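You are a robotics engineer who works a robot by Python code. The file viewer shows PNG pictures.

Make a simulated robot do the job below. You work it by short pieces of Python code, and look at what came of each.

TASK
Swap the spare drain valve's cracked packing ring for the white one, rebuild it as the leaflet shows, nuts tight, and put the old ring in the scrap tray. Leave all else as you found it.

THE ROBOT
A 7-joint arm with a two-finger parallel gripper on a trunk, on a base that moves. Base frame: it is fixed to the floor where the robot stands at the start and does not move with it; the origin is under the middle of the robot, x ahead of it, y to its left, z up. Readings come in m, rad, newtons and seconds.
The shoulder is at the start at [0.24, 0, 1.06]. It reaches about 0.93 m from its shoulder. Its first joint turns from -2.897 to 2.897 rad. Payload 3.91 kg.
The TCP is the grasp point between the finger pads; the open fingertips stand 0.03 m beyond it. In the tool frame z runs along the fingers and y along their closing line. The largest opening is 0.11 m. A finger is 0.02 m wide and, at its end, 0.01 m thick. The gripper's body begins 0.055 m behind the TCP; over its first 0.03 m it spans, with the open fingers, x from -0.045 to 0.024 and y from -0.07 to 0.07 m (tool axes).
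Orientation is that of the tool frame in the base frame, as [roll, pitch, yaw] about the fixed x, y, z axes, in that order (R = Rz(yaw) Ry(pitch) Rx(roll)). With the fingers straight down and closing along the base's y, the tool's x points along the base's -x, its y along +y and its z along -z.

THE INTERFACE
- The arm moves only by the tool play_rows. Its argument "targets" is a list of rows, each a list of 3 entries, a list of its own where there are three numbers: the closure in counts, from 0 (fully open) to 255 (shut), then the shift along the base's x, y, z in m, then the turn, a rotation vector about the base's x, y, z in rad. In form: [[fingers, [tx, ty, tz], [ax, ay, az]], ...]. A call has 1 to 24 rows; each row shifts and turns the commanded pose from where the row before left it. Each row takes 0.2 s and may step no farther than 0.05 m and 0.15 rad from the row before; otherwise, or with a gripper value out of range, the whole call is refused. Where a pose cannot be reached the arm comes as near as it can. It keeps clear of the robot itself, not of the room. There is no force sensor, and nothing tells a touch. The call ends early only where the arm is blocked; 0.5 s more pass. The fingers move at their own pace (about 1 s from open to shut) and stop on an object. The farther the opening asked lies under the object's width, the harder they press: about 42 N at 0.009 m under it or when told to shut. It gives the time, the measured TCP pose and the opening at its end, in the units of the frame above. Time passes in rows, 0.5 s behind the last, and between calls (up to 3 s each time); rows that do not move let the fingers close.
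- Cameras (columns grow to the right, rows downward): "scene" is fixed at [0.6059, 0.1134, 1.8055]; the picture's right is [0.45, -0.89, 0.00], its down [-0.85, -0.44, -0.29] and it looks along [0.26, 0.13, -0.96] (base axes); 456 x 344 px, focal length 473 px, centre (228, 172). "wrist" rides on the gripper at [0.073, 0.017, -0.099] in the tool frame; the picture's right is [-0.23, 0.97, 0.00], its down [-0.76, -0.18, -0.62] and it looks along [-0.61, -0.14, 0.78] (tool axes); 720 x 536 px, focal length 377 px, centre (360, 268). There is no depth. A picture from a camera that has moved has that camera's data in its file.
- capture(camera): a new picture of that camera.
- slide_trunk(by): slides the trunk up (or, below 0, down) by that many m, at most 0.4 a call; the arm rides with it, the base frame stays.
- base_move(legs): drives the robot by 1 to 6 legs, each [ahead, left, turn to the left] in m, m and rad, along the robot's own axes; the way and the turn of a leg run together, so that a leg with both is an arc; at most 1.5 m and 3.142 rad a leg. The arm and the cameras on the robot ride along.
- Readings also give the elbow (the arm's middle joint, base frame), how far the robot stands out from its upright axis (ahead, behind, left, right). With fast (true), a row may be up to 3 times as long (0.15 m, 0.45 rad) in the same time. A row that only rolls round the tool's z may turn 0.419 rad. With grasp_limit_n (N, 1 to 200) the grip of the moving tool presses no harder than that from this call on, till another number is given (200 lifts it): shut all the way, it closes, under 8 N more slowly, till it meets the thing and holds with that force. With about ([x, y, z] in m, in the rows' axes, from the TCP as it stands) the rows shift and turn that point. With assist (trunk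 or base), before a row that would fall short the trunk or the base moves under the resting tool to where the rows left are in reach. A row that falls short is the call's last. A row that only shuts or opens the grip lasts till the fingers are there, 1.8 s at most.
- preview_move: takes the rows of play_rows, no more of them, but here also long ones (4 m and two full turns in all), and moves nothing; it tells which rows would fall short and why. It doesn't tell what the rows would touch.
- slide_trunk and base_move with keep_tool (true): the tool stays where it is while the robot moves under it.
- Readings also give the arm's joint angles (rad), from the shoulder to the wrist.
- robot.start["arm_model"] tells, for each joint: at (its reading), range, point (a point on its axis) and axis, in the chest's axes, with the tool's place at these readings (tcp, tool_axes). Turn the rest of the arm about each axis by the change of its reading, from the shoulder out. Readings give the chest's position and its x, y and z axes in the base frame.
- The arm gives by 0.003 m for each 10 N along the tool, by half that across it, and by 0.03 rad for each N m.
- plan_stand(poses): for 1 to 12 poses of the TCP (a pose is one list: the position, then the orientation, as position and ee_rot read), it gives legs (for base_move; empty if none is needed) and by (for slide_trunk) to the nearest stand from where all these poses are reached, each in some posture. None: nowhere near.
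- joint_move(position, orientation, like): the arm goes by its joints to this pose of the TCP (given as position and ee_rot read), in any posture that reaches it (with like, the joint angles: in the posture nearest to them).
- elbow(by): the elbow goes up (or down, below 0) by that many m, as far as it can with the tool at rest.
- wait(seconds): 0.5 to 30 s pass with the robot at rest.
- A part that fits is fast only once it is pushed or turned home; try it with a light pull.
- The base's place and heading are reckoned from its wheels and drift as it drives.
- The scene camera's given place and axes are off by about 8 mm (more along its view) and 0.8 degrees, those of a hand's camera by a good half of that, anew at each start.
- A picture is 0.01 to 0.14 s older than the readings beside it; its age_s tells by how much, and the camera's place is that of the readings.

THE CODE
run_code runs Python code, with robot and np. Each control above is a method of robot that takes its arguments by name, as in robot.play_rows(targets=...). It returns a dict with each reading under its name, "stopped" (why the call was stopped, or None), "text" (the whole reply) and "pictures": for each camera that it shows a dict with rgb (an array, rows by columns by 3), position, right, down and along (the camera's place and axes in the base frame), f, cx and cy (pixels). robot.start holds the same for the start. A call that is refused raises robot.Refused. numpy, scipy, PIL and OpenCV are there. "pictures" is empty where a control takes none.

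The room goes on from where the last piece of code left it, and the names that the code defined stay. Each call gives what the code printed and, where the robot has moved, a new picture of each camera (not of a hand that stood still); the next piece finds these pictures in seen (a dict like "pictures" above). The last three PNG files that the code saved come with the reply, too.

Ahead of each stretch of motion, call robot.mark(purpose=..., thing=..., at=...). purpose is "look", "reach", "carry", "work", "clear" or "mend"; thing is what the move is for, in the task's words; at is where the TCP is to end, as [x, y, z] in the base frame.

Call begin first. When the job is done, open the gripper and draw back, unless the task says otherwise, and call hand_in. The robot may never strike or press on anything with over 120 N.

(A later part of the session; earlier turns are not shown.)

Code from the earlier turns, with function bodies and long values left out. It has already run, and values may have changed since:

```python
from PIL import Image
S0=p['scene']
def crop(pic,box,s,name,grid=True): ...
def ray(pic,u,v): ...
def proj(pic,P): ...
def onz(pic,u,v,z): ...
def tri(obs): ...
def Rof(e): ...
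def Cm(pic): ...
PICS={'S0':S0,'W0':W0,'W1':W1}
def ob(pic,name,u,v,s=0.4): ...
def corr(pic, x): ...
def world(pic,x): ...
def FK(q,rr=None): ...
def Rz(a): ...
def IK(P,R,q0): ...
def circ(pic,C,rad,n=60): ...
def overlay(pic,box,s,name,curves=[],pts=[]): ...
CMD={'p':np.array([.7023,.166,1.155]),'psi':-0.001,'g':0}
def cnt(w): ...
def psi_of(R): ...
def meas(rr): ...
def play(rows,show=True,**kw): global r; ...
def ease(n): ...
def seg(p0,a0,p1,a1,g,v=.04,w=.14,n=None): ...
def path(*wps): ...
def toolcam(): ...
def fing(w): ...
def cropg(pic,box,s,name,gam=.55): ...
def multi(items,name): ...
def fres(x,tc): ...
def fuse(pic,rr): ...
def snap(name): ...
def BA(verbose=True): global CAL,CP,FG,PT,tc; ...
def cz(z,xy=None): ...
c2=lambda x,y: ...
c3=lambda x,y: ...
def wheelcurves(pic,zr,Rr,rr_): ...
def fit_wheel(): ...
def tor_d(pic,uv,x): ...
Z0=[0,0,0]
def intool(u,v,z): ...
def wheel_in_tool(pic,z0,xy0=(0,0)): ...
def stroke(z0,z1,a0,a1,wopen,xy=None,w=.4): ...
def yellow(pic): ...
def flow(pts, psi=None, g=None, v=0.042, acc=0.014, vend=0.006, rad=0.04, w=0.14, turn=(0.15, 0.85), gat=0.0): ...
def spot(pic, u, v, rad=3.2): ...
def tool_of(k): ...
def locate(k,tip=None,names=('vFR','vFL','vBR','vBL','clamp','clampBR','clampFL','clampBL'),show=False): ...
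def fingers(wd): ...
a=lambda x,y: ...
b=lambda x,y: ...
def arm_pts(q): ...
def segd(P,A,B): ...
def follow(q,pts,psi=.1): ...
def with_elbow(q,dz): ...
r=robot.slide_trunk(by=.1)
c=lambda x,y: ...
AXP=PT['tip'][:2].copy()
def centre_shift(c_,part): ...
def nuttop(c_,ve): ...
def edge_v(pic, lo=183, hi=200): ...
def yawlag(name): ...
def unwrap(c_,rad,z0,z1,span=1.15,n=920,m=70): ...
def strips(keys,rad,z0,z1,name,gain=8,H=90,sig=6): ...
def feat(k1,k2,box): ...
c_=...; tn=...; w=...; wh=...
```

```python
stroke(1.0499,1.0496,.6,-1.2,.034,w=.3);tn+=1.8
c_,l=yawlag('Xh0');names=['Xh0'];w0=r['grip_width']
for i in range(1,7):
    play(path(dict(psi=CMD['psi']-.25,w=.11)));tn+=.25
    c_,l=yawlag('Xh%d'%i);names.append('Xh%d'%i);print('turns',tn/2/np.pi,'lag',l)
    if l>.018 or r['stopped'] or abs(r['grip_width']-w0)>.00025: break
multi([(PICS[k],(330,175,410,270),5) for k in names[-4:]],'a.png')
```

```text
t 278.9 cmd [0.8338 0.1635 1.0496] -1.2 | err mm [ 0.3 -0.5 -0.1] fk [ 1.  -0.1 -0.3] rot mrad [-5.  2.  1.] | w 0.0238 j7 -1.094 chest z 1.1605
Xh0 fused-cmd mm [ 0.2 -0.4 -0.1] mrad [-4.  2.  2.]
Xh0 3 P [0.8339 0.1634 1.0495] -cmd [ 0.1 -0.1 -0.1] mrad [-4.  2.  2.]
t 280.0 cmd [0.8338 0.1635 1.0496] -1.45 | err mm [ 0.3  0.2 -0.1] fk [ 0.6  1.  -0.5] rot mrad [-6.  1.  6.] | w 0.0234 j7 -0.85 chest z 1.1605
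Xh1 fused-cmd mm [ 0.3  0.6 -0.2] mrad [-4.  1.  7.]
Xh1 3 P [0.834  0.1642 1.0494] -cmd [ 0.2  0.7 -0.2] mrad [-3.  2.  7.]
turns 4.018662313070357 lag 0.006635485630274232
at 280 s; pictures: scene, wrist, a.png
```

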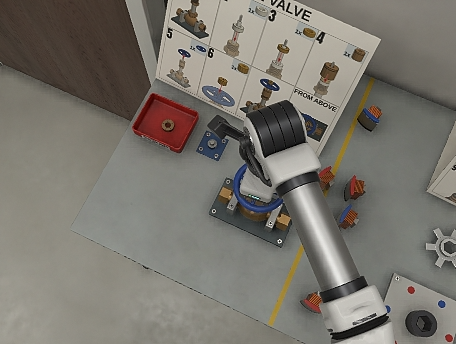

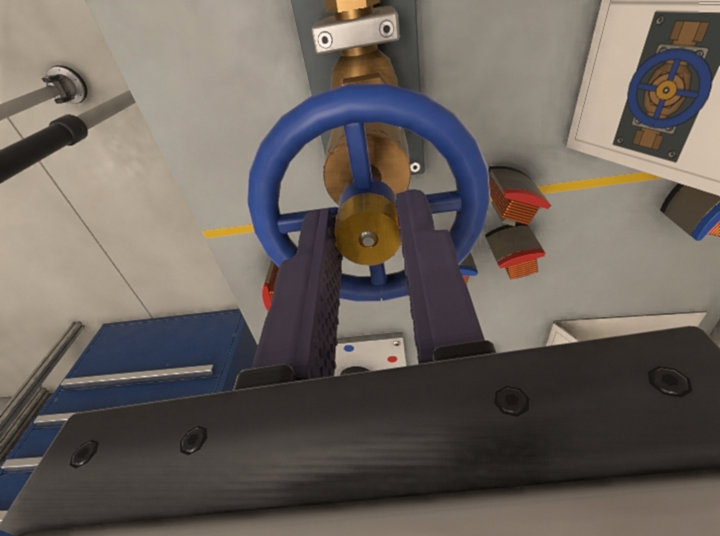

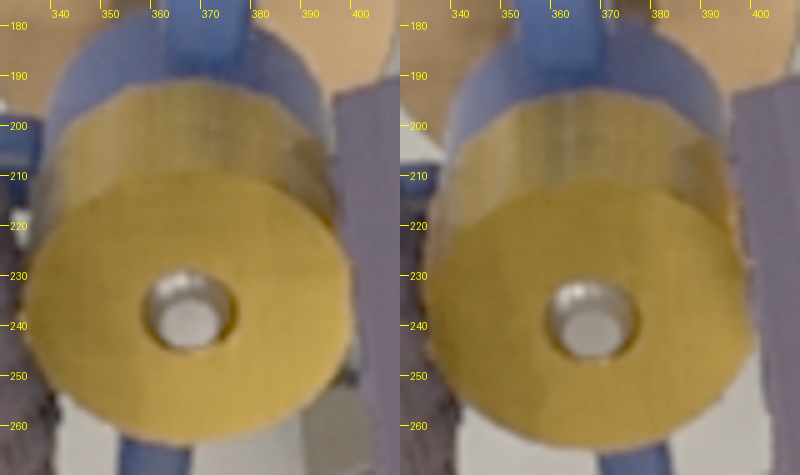

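```python
for i in (2,3):
    play(path(dict(psi=CMD['psi']-.2,w=.1)));tn+=.2
    c_,l=yawlag('Xh%d'%i);names.append('Xh%d'%i);print('turns',tn/2/np.pi,'lag',l)
    if l>.025 or r['stopped']: break
def facet_phase(k):
    # phase of the 12 corners from the nut's outline, in the hand's frame
    pic=PICS[k];im=pic['rgb'].astype(np.float32);yel=(im[...,0]+im[...,1])/2-im[...,2];yel=yel/(im.sum(2)/3+15)
    return yel
multi([(PICS[k],(330,180,410,270),5) for k in names[-4:]],'a.png')
ims=[np.clip((facet_phase(k)[180:270,328:408]+.3)*200,0,255).astype(np.uint8) for k in names[-4:]]
Image.fromarray(np.hstack(ims)).resize((1600,450),Image.BICUBIC).save('b.png')
```

```text
t 280.7 cmd [0.8338 0.1635 1.0496] -1.65 | err mm [ 0.3  0.4 -0.2] fk [ 0.3  0.5 -0.3] rot mrad [-4.  3.  8.] | w 0.024 j7 -0.658 chest z 1.1605
Xh2 fused-cmd mm [ 0.3  0.2 -0.1] mrad [-4.  2.  9.]
Xh2 4 P [0.8343 0.1642 1.0494] -cmd [ 0.5  0.7 -0.2] mrad [-3.  2. 10.]
turns 4.050493301688737 lag 0.010104673336960515
t 281.4 cmd [0.8338 0.1635 1.0496] -1.85 | err mm [ 0.5  0.6 -0.2] fk [0.8 0.5 0.2] rot mrad [-3.  0.  7.] | w 0.024 j7 -0.461 chest z 1.1605
Xh3 fused-cmd mm [0.6 0.4 0.2] mrad [-3.  0.  8.]
Xh3 4 P [0.8343 0.1644 1.0495] -cmd [ 0.4  0.9 -0.1] mrad [-2.  1.  8.]
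turns 4.082324290307115 lag 0.008170355319174637
at 281 s; pictures: scene, wrist, a.png, b.png
```

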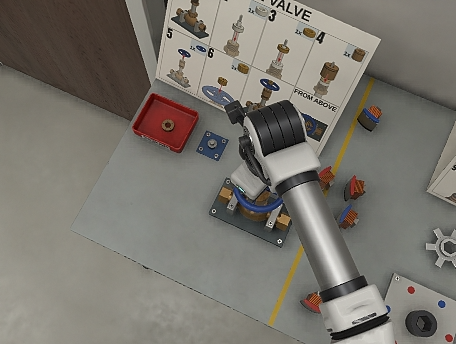

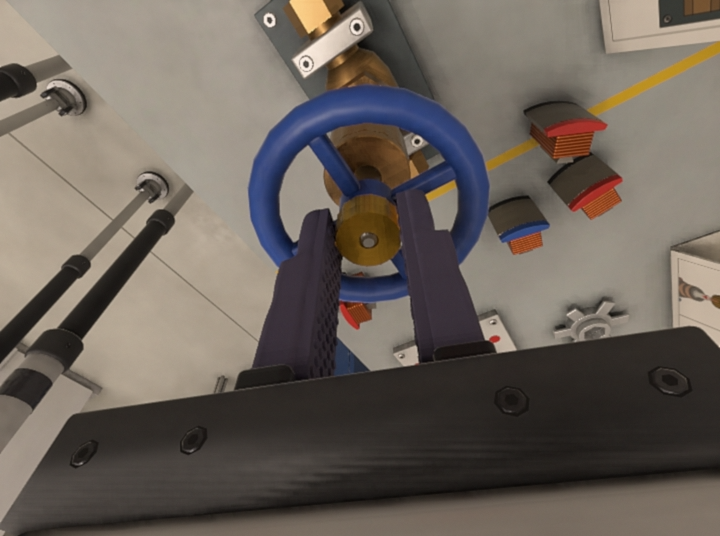

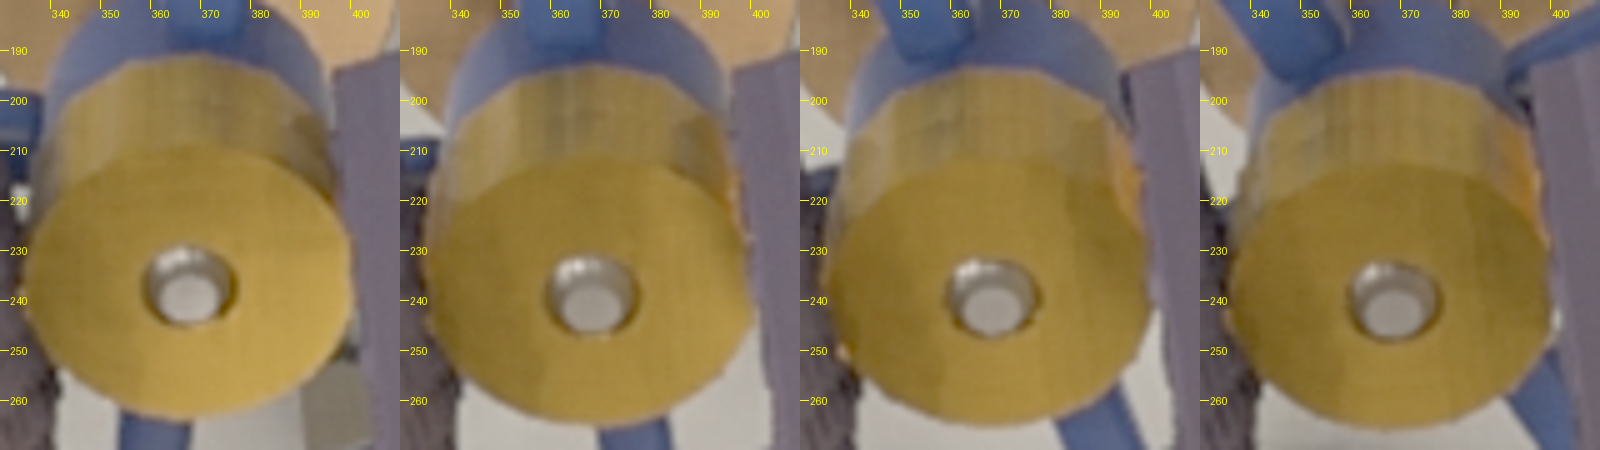

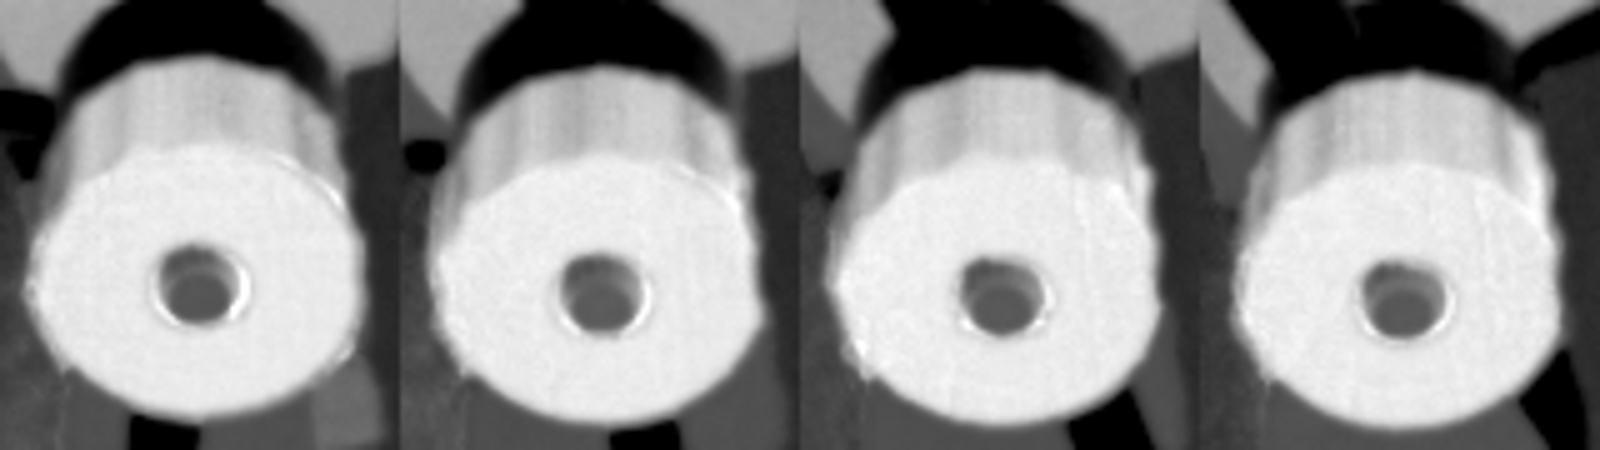

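```python
robot.mark(purpose="clear",thing="wheel nut",at=[.72,.165,1.15])
play([[cnt(.05),Z0,Z0]],show=False)
play(flow([[*AXP,1.13],[.71,.166,1.154]],psi=0,g=0,gat=.3,rad=[.04],vend=.008,w=.35,turn=(.2,1)),fast=True)
w=snap('Xz');c_=locate('Xz')
multi([(PICS['W1'],(320,170,470,335),5),(w,(320,170,470,335),5)],'a.png')
S2=robot.capture(camera='scene')['pictures']['scene']
Image.fromarray(np.hstack([S0['rgb'],S2['rgb']])).resize((1824,688),Image.BICUBIC).save('b.png')
```

```text
t 284.4 cmd [0.71  0.166 1.154] 0.0 | err mm [ 1.4 -0.7 -0.6] fk [ 0.8 -0.1  0.4] rot mrad [-4. -2.  5.] | w 0.1099 j7 -2.178 chest z 1.1609
Xz fused-cmd mm [ 0.4 -0.3  0.3] mrad [-4. -1.  4.]
Xz 3 P [0.7102 0.1659 1.1542] -cmd [ 0.2 -0.1  0.2] mrad [-3. -1.  4.]
at 284 s; pictures: scene, wrist, a.png, b.png
```

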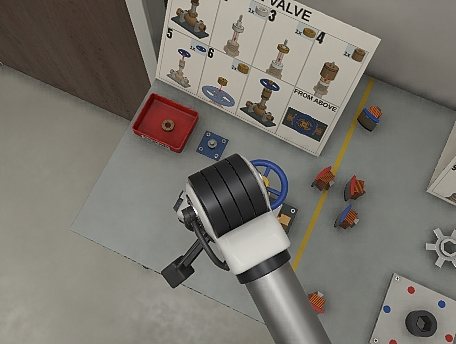

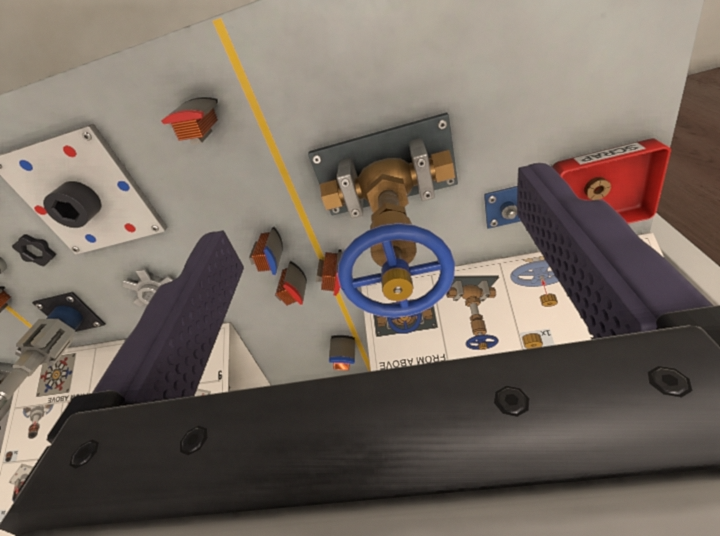

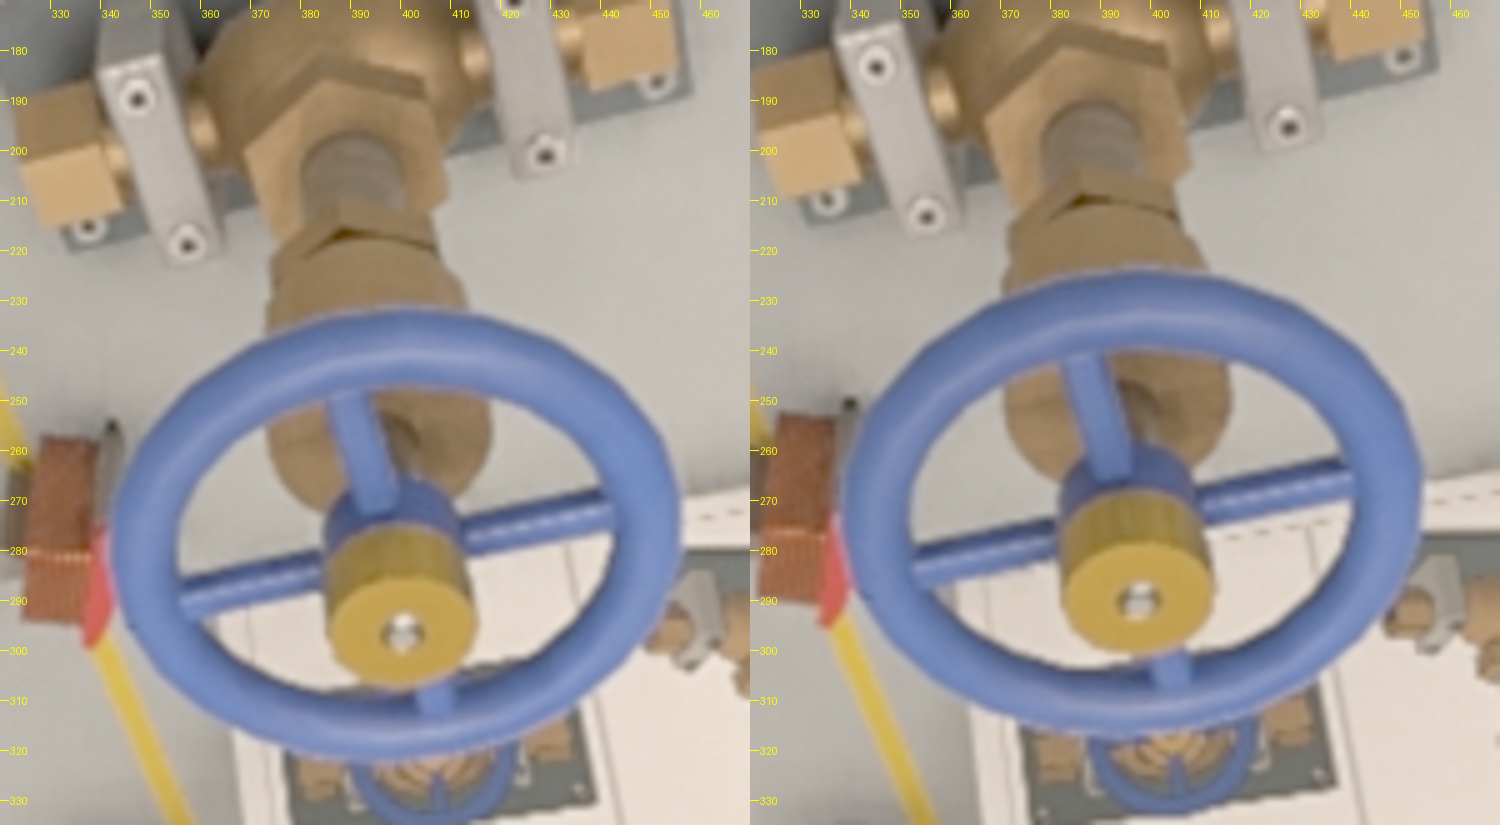

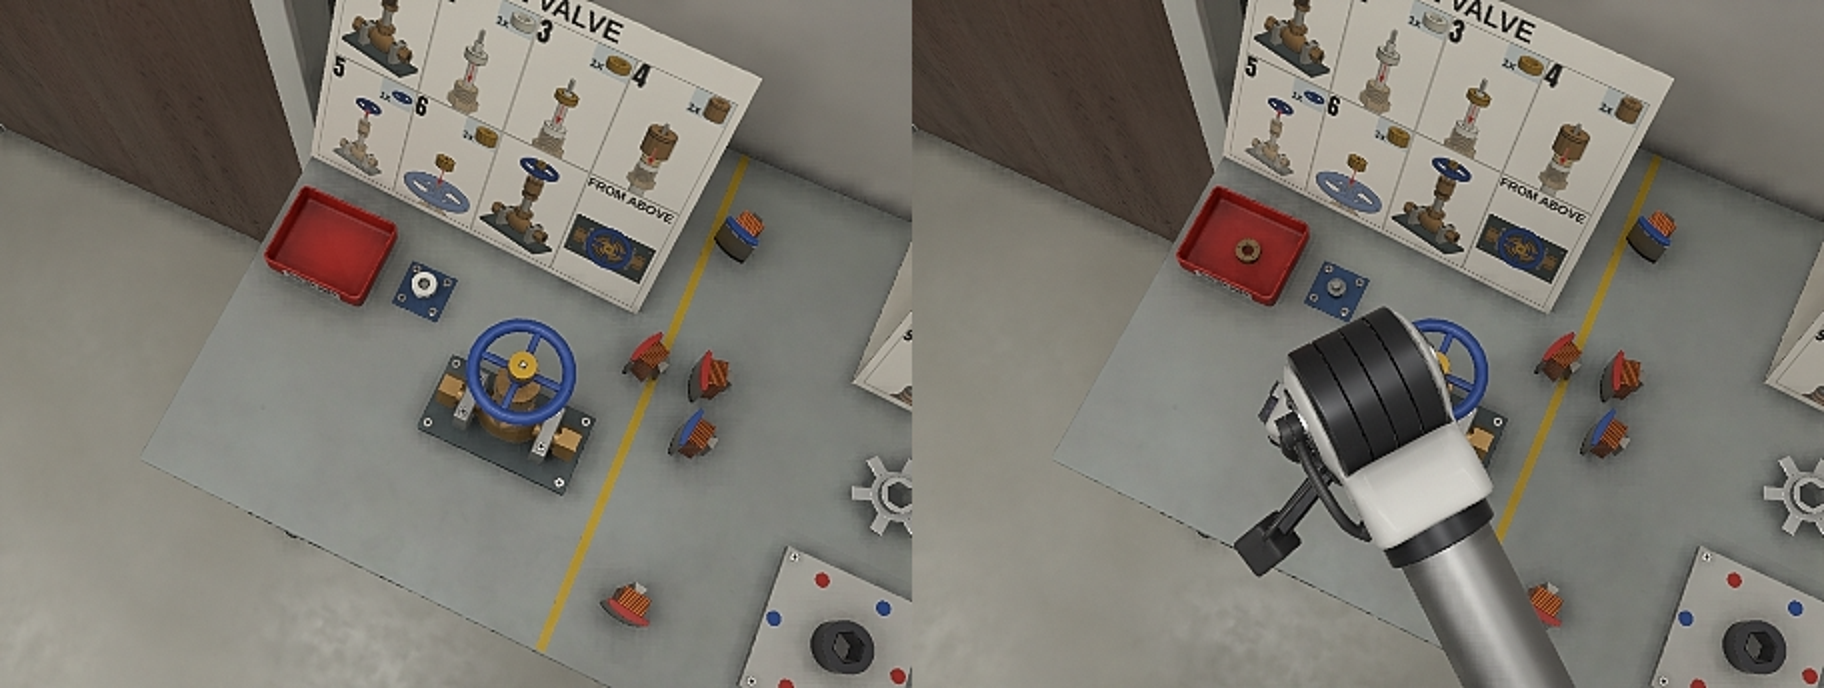

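Request:
hand_in()

```text
Handed in.
```

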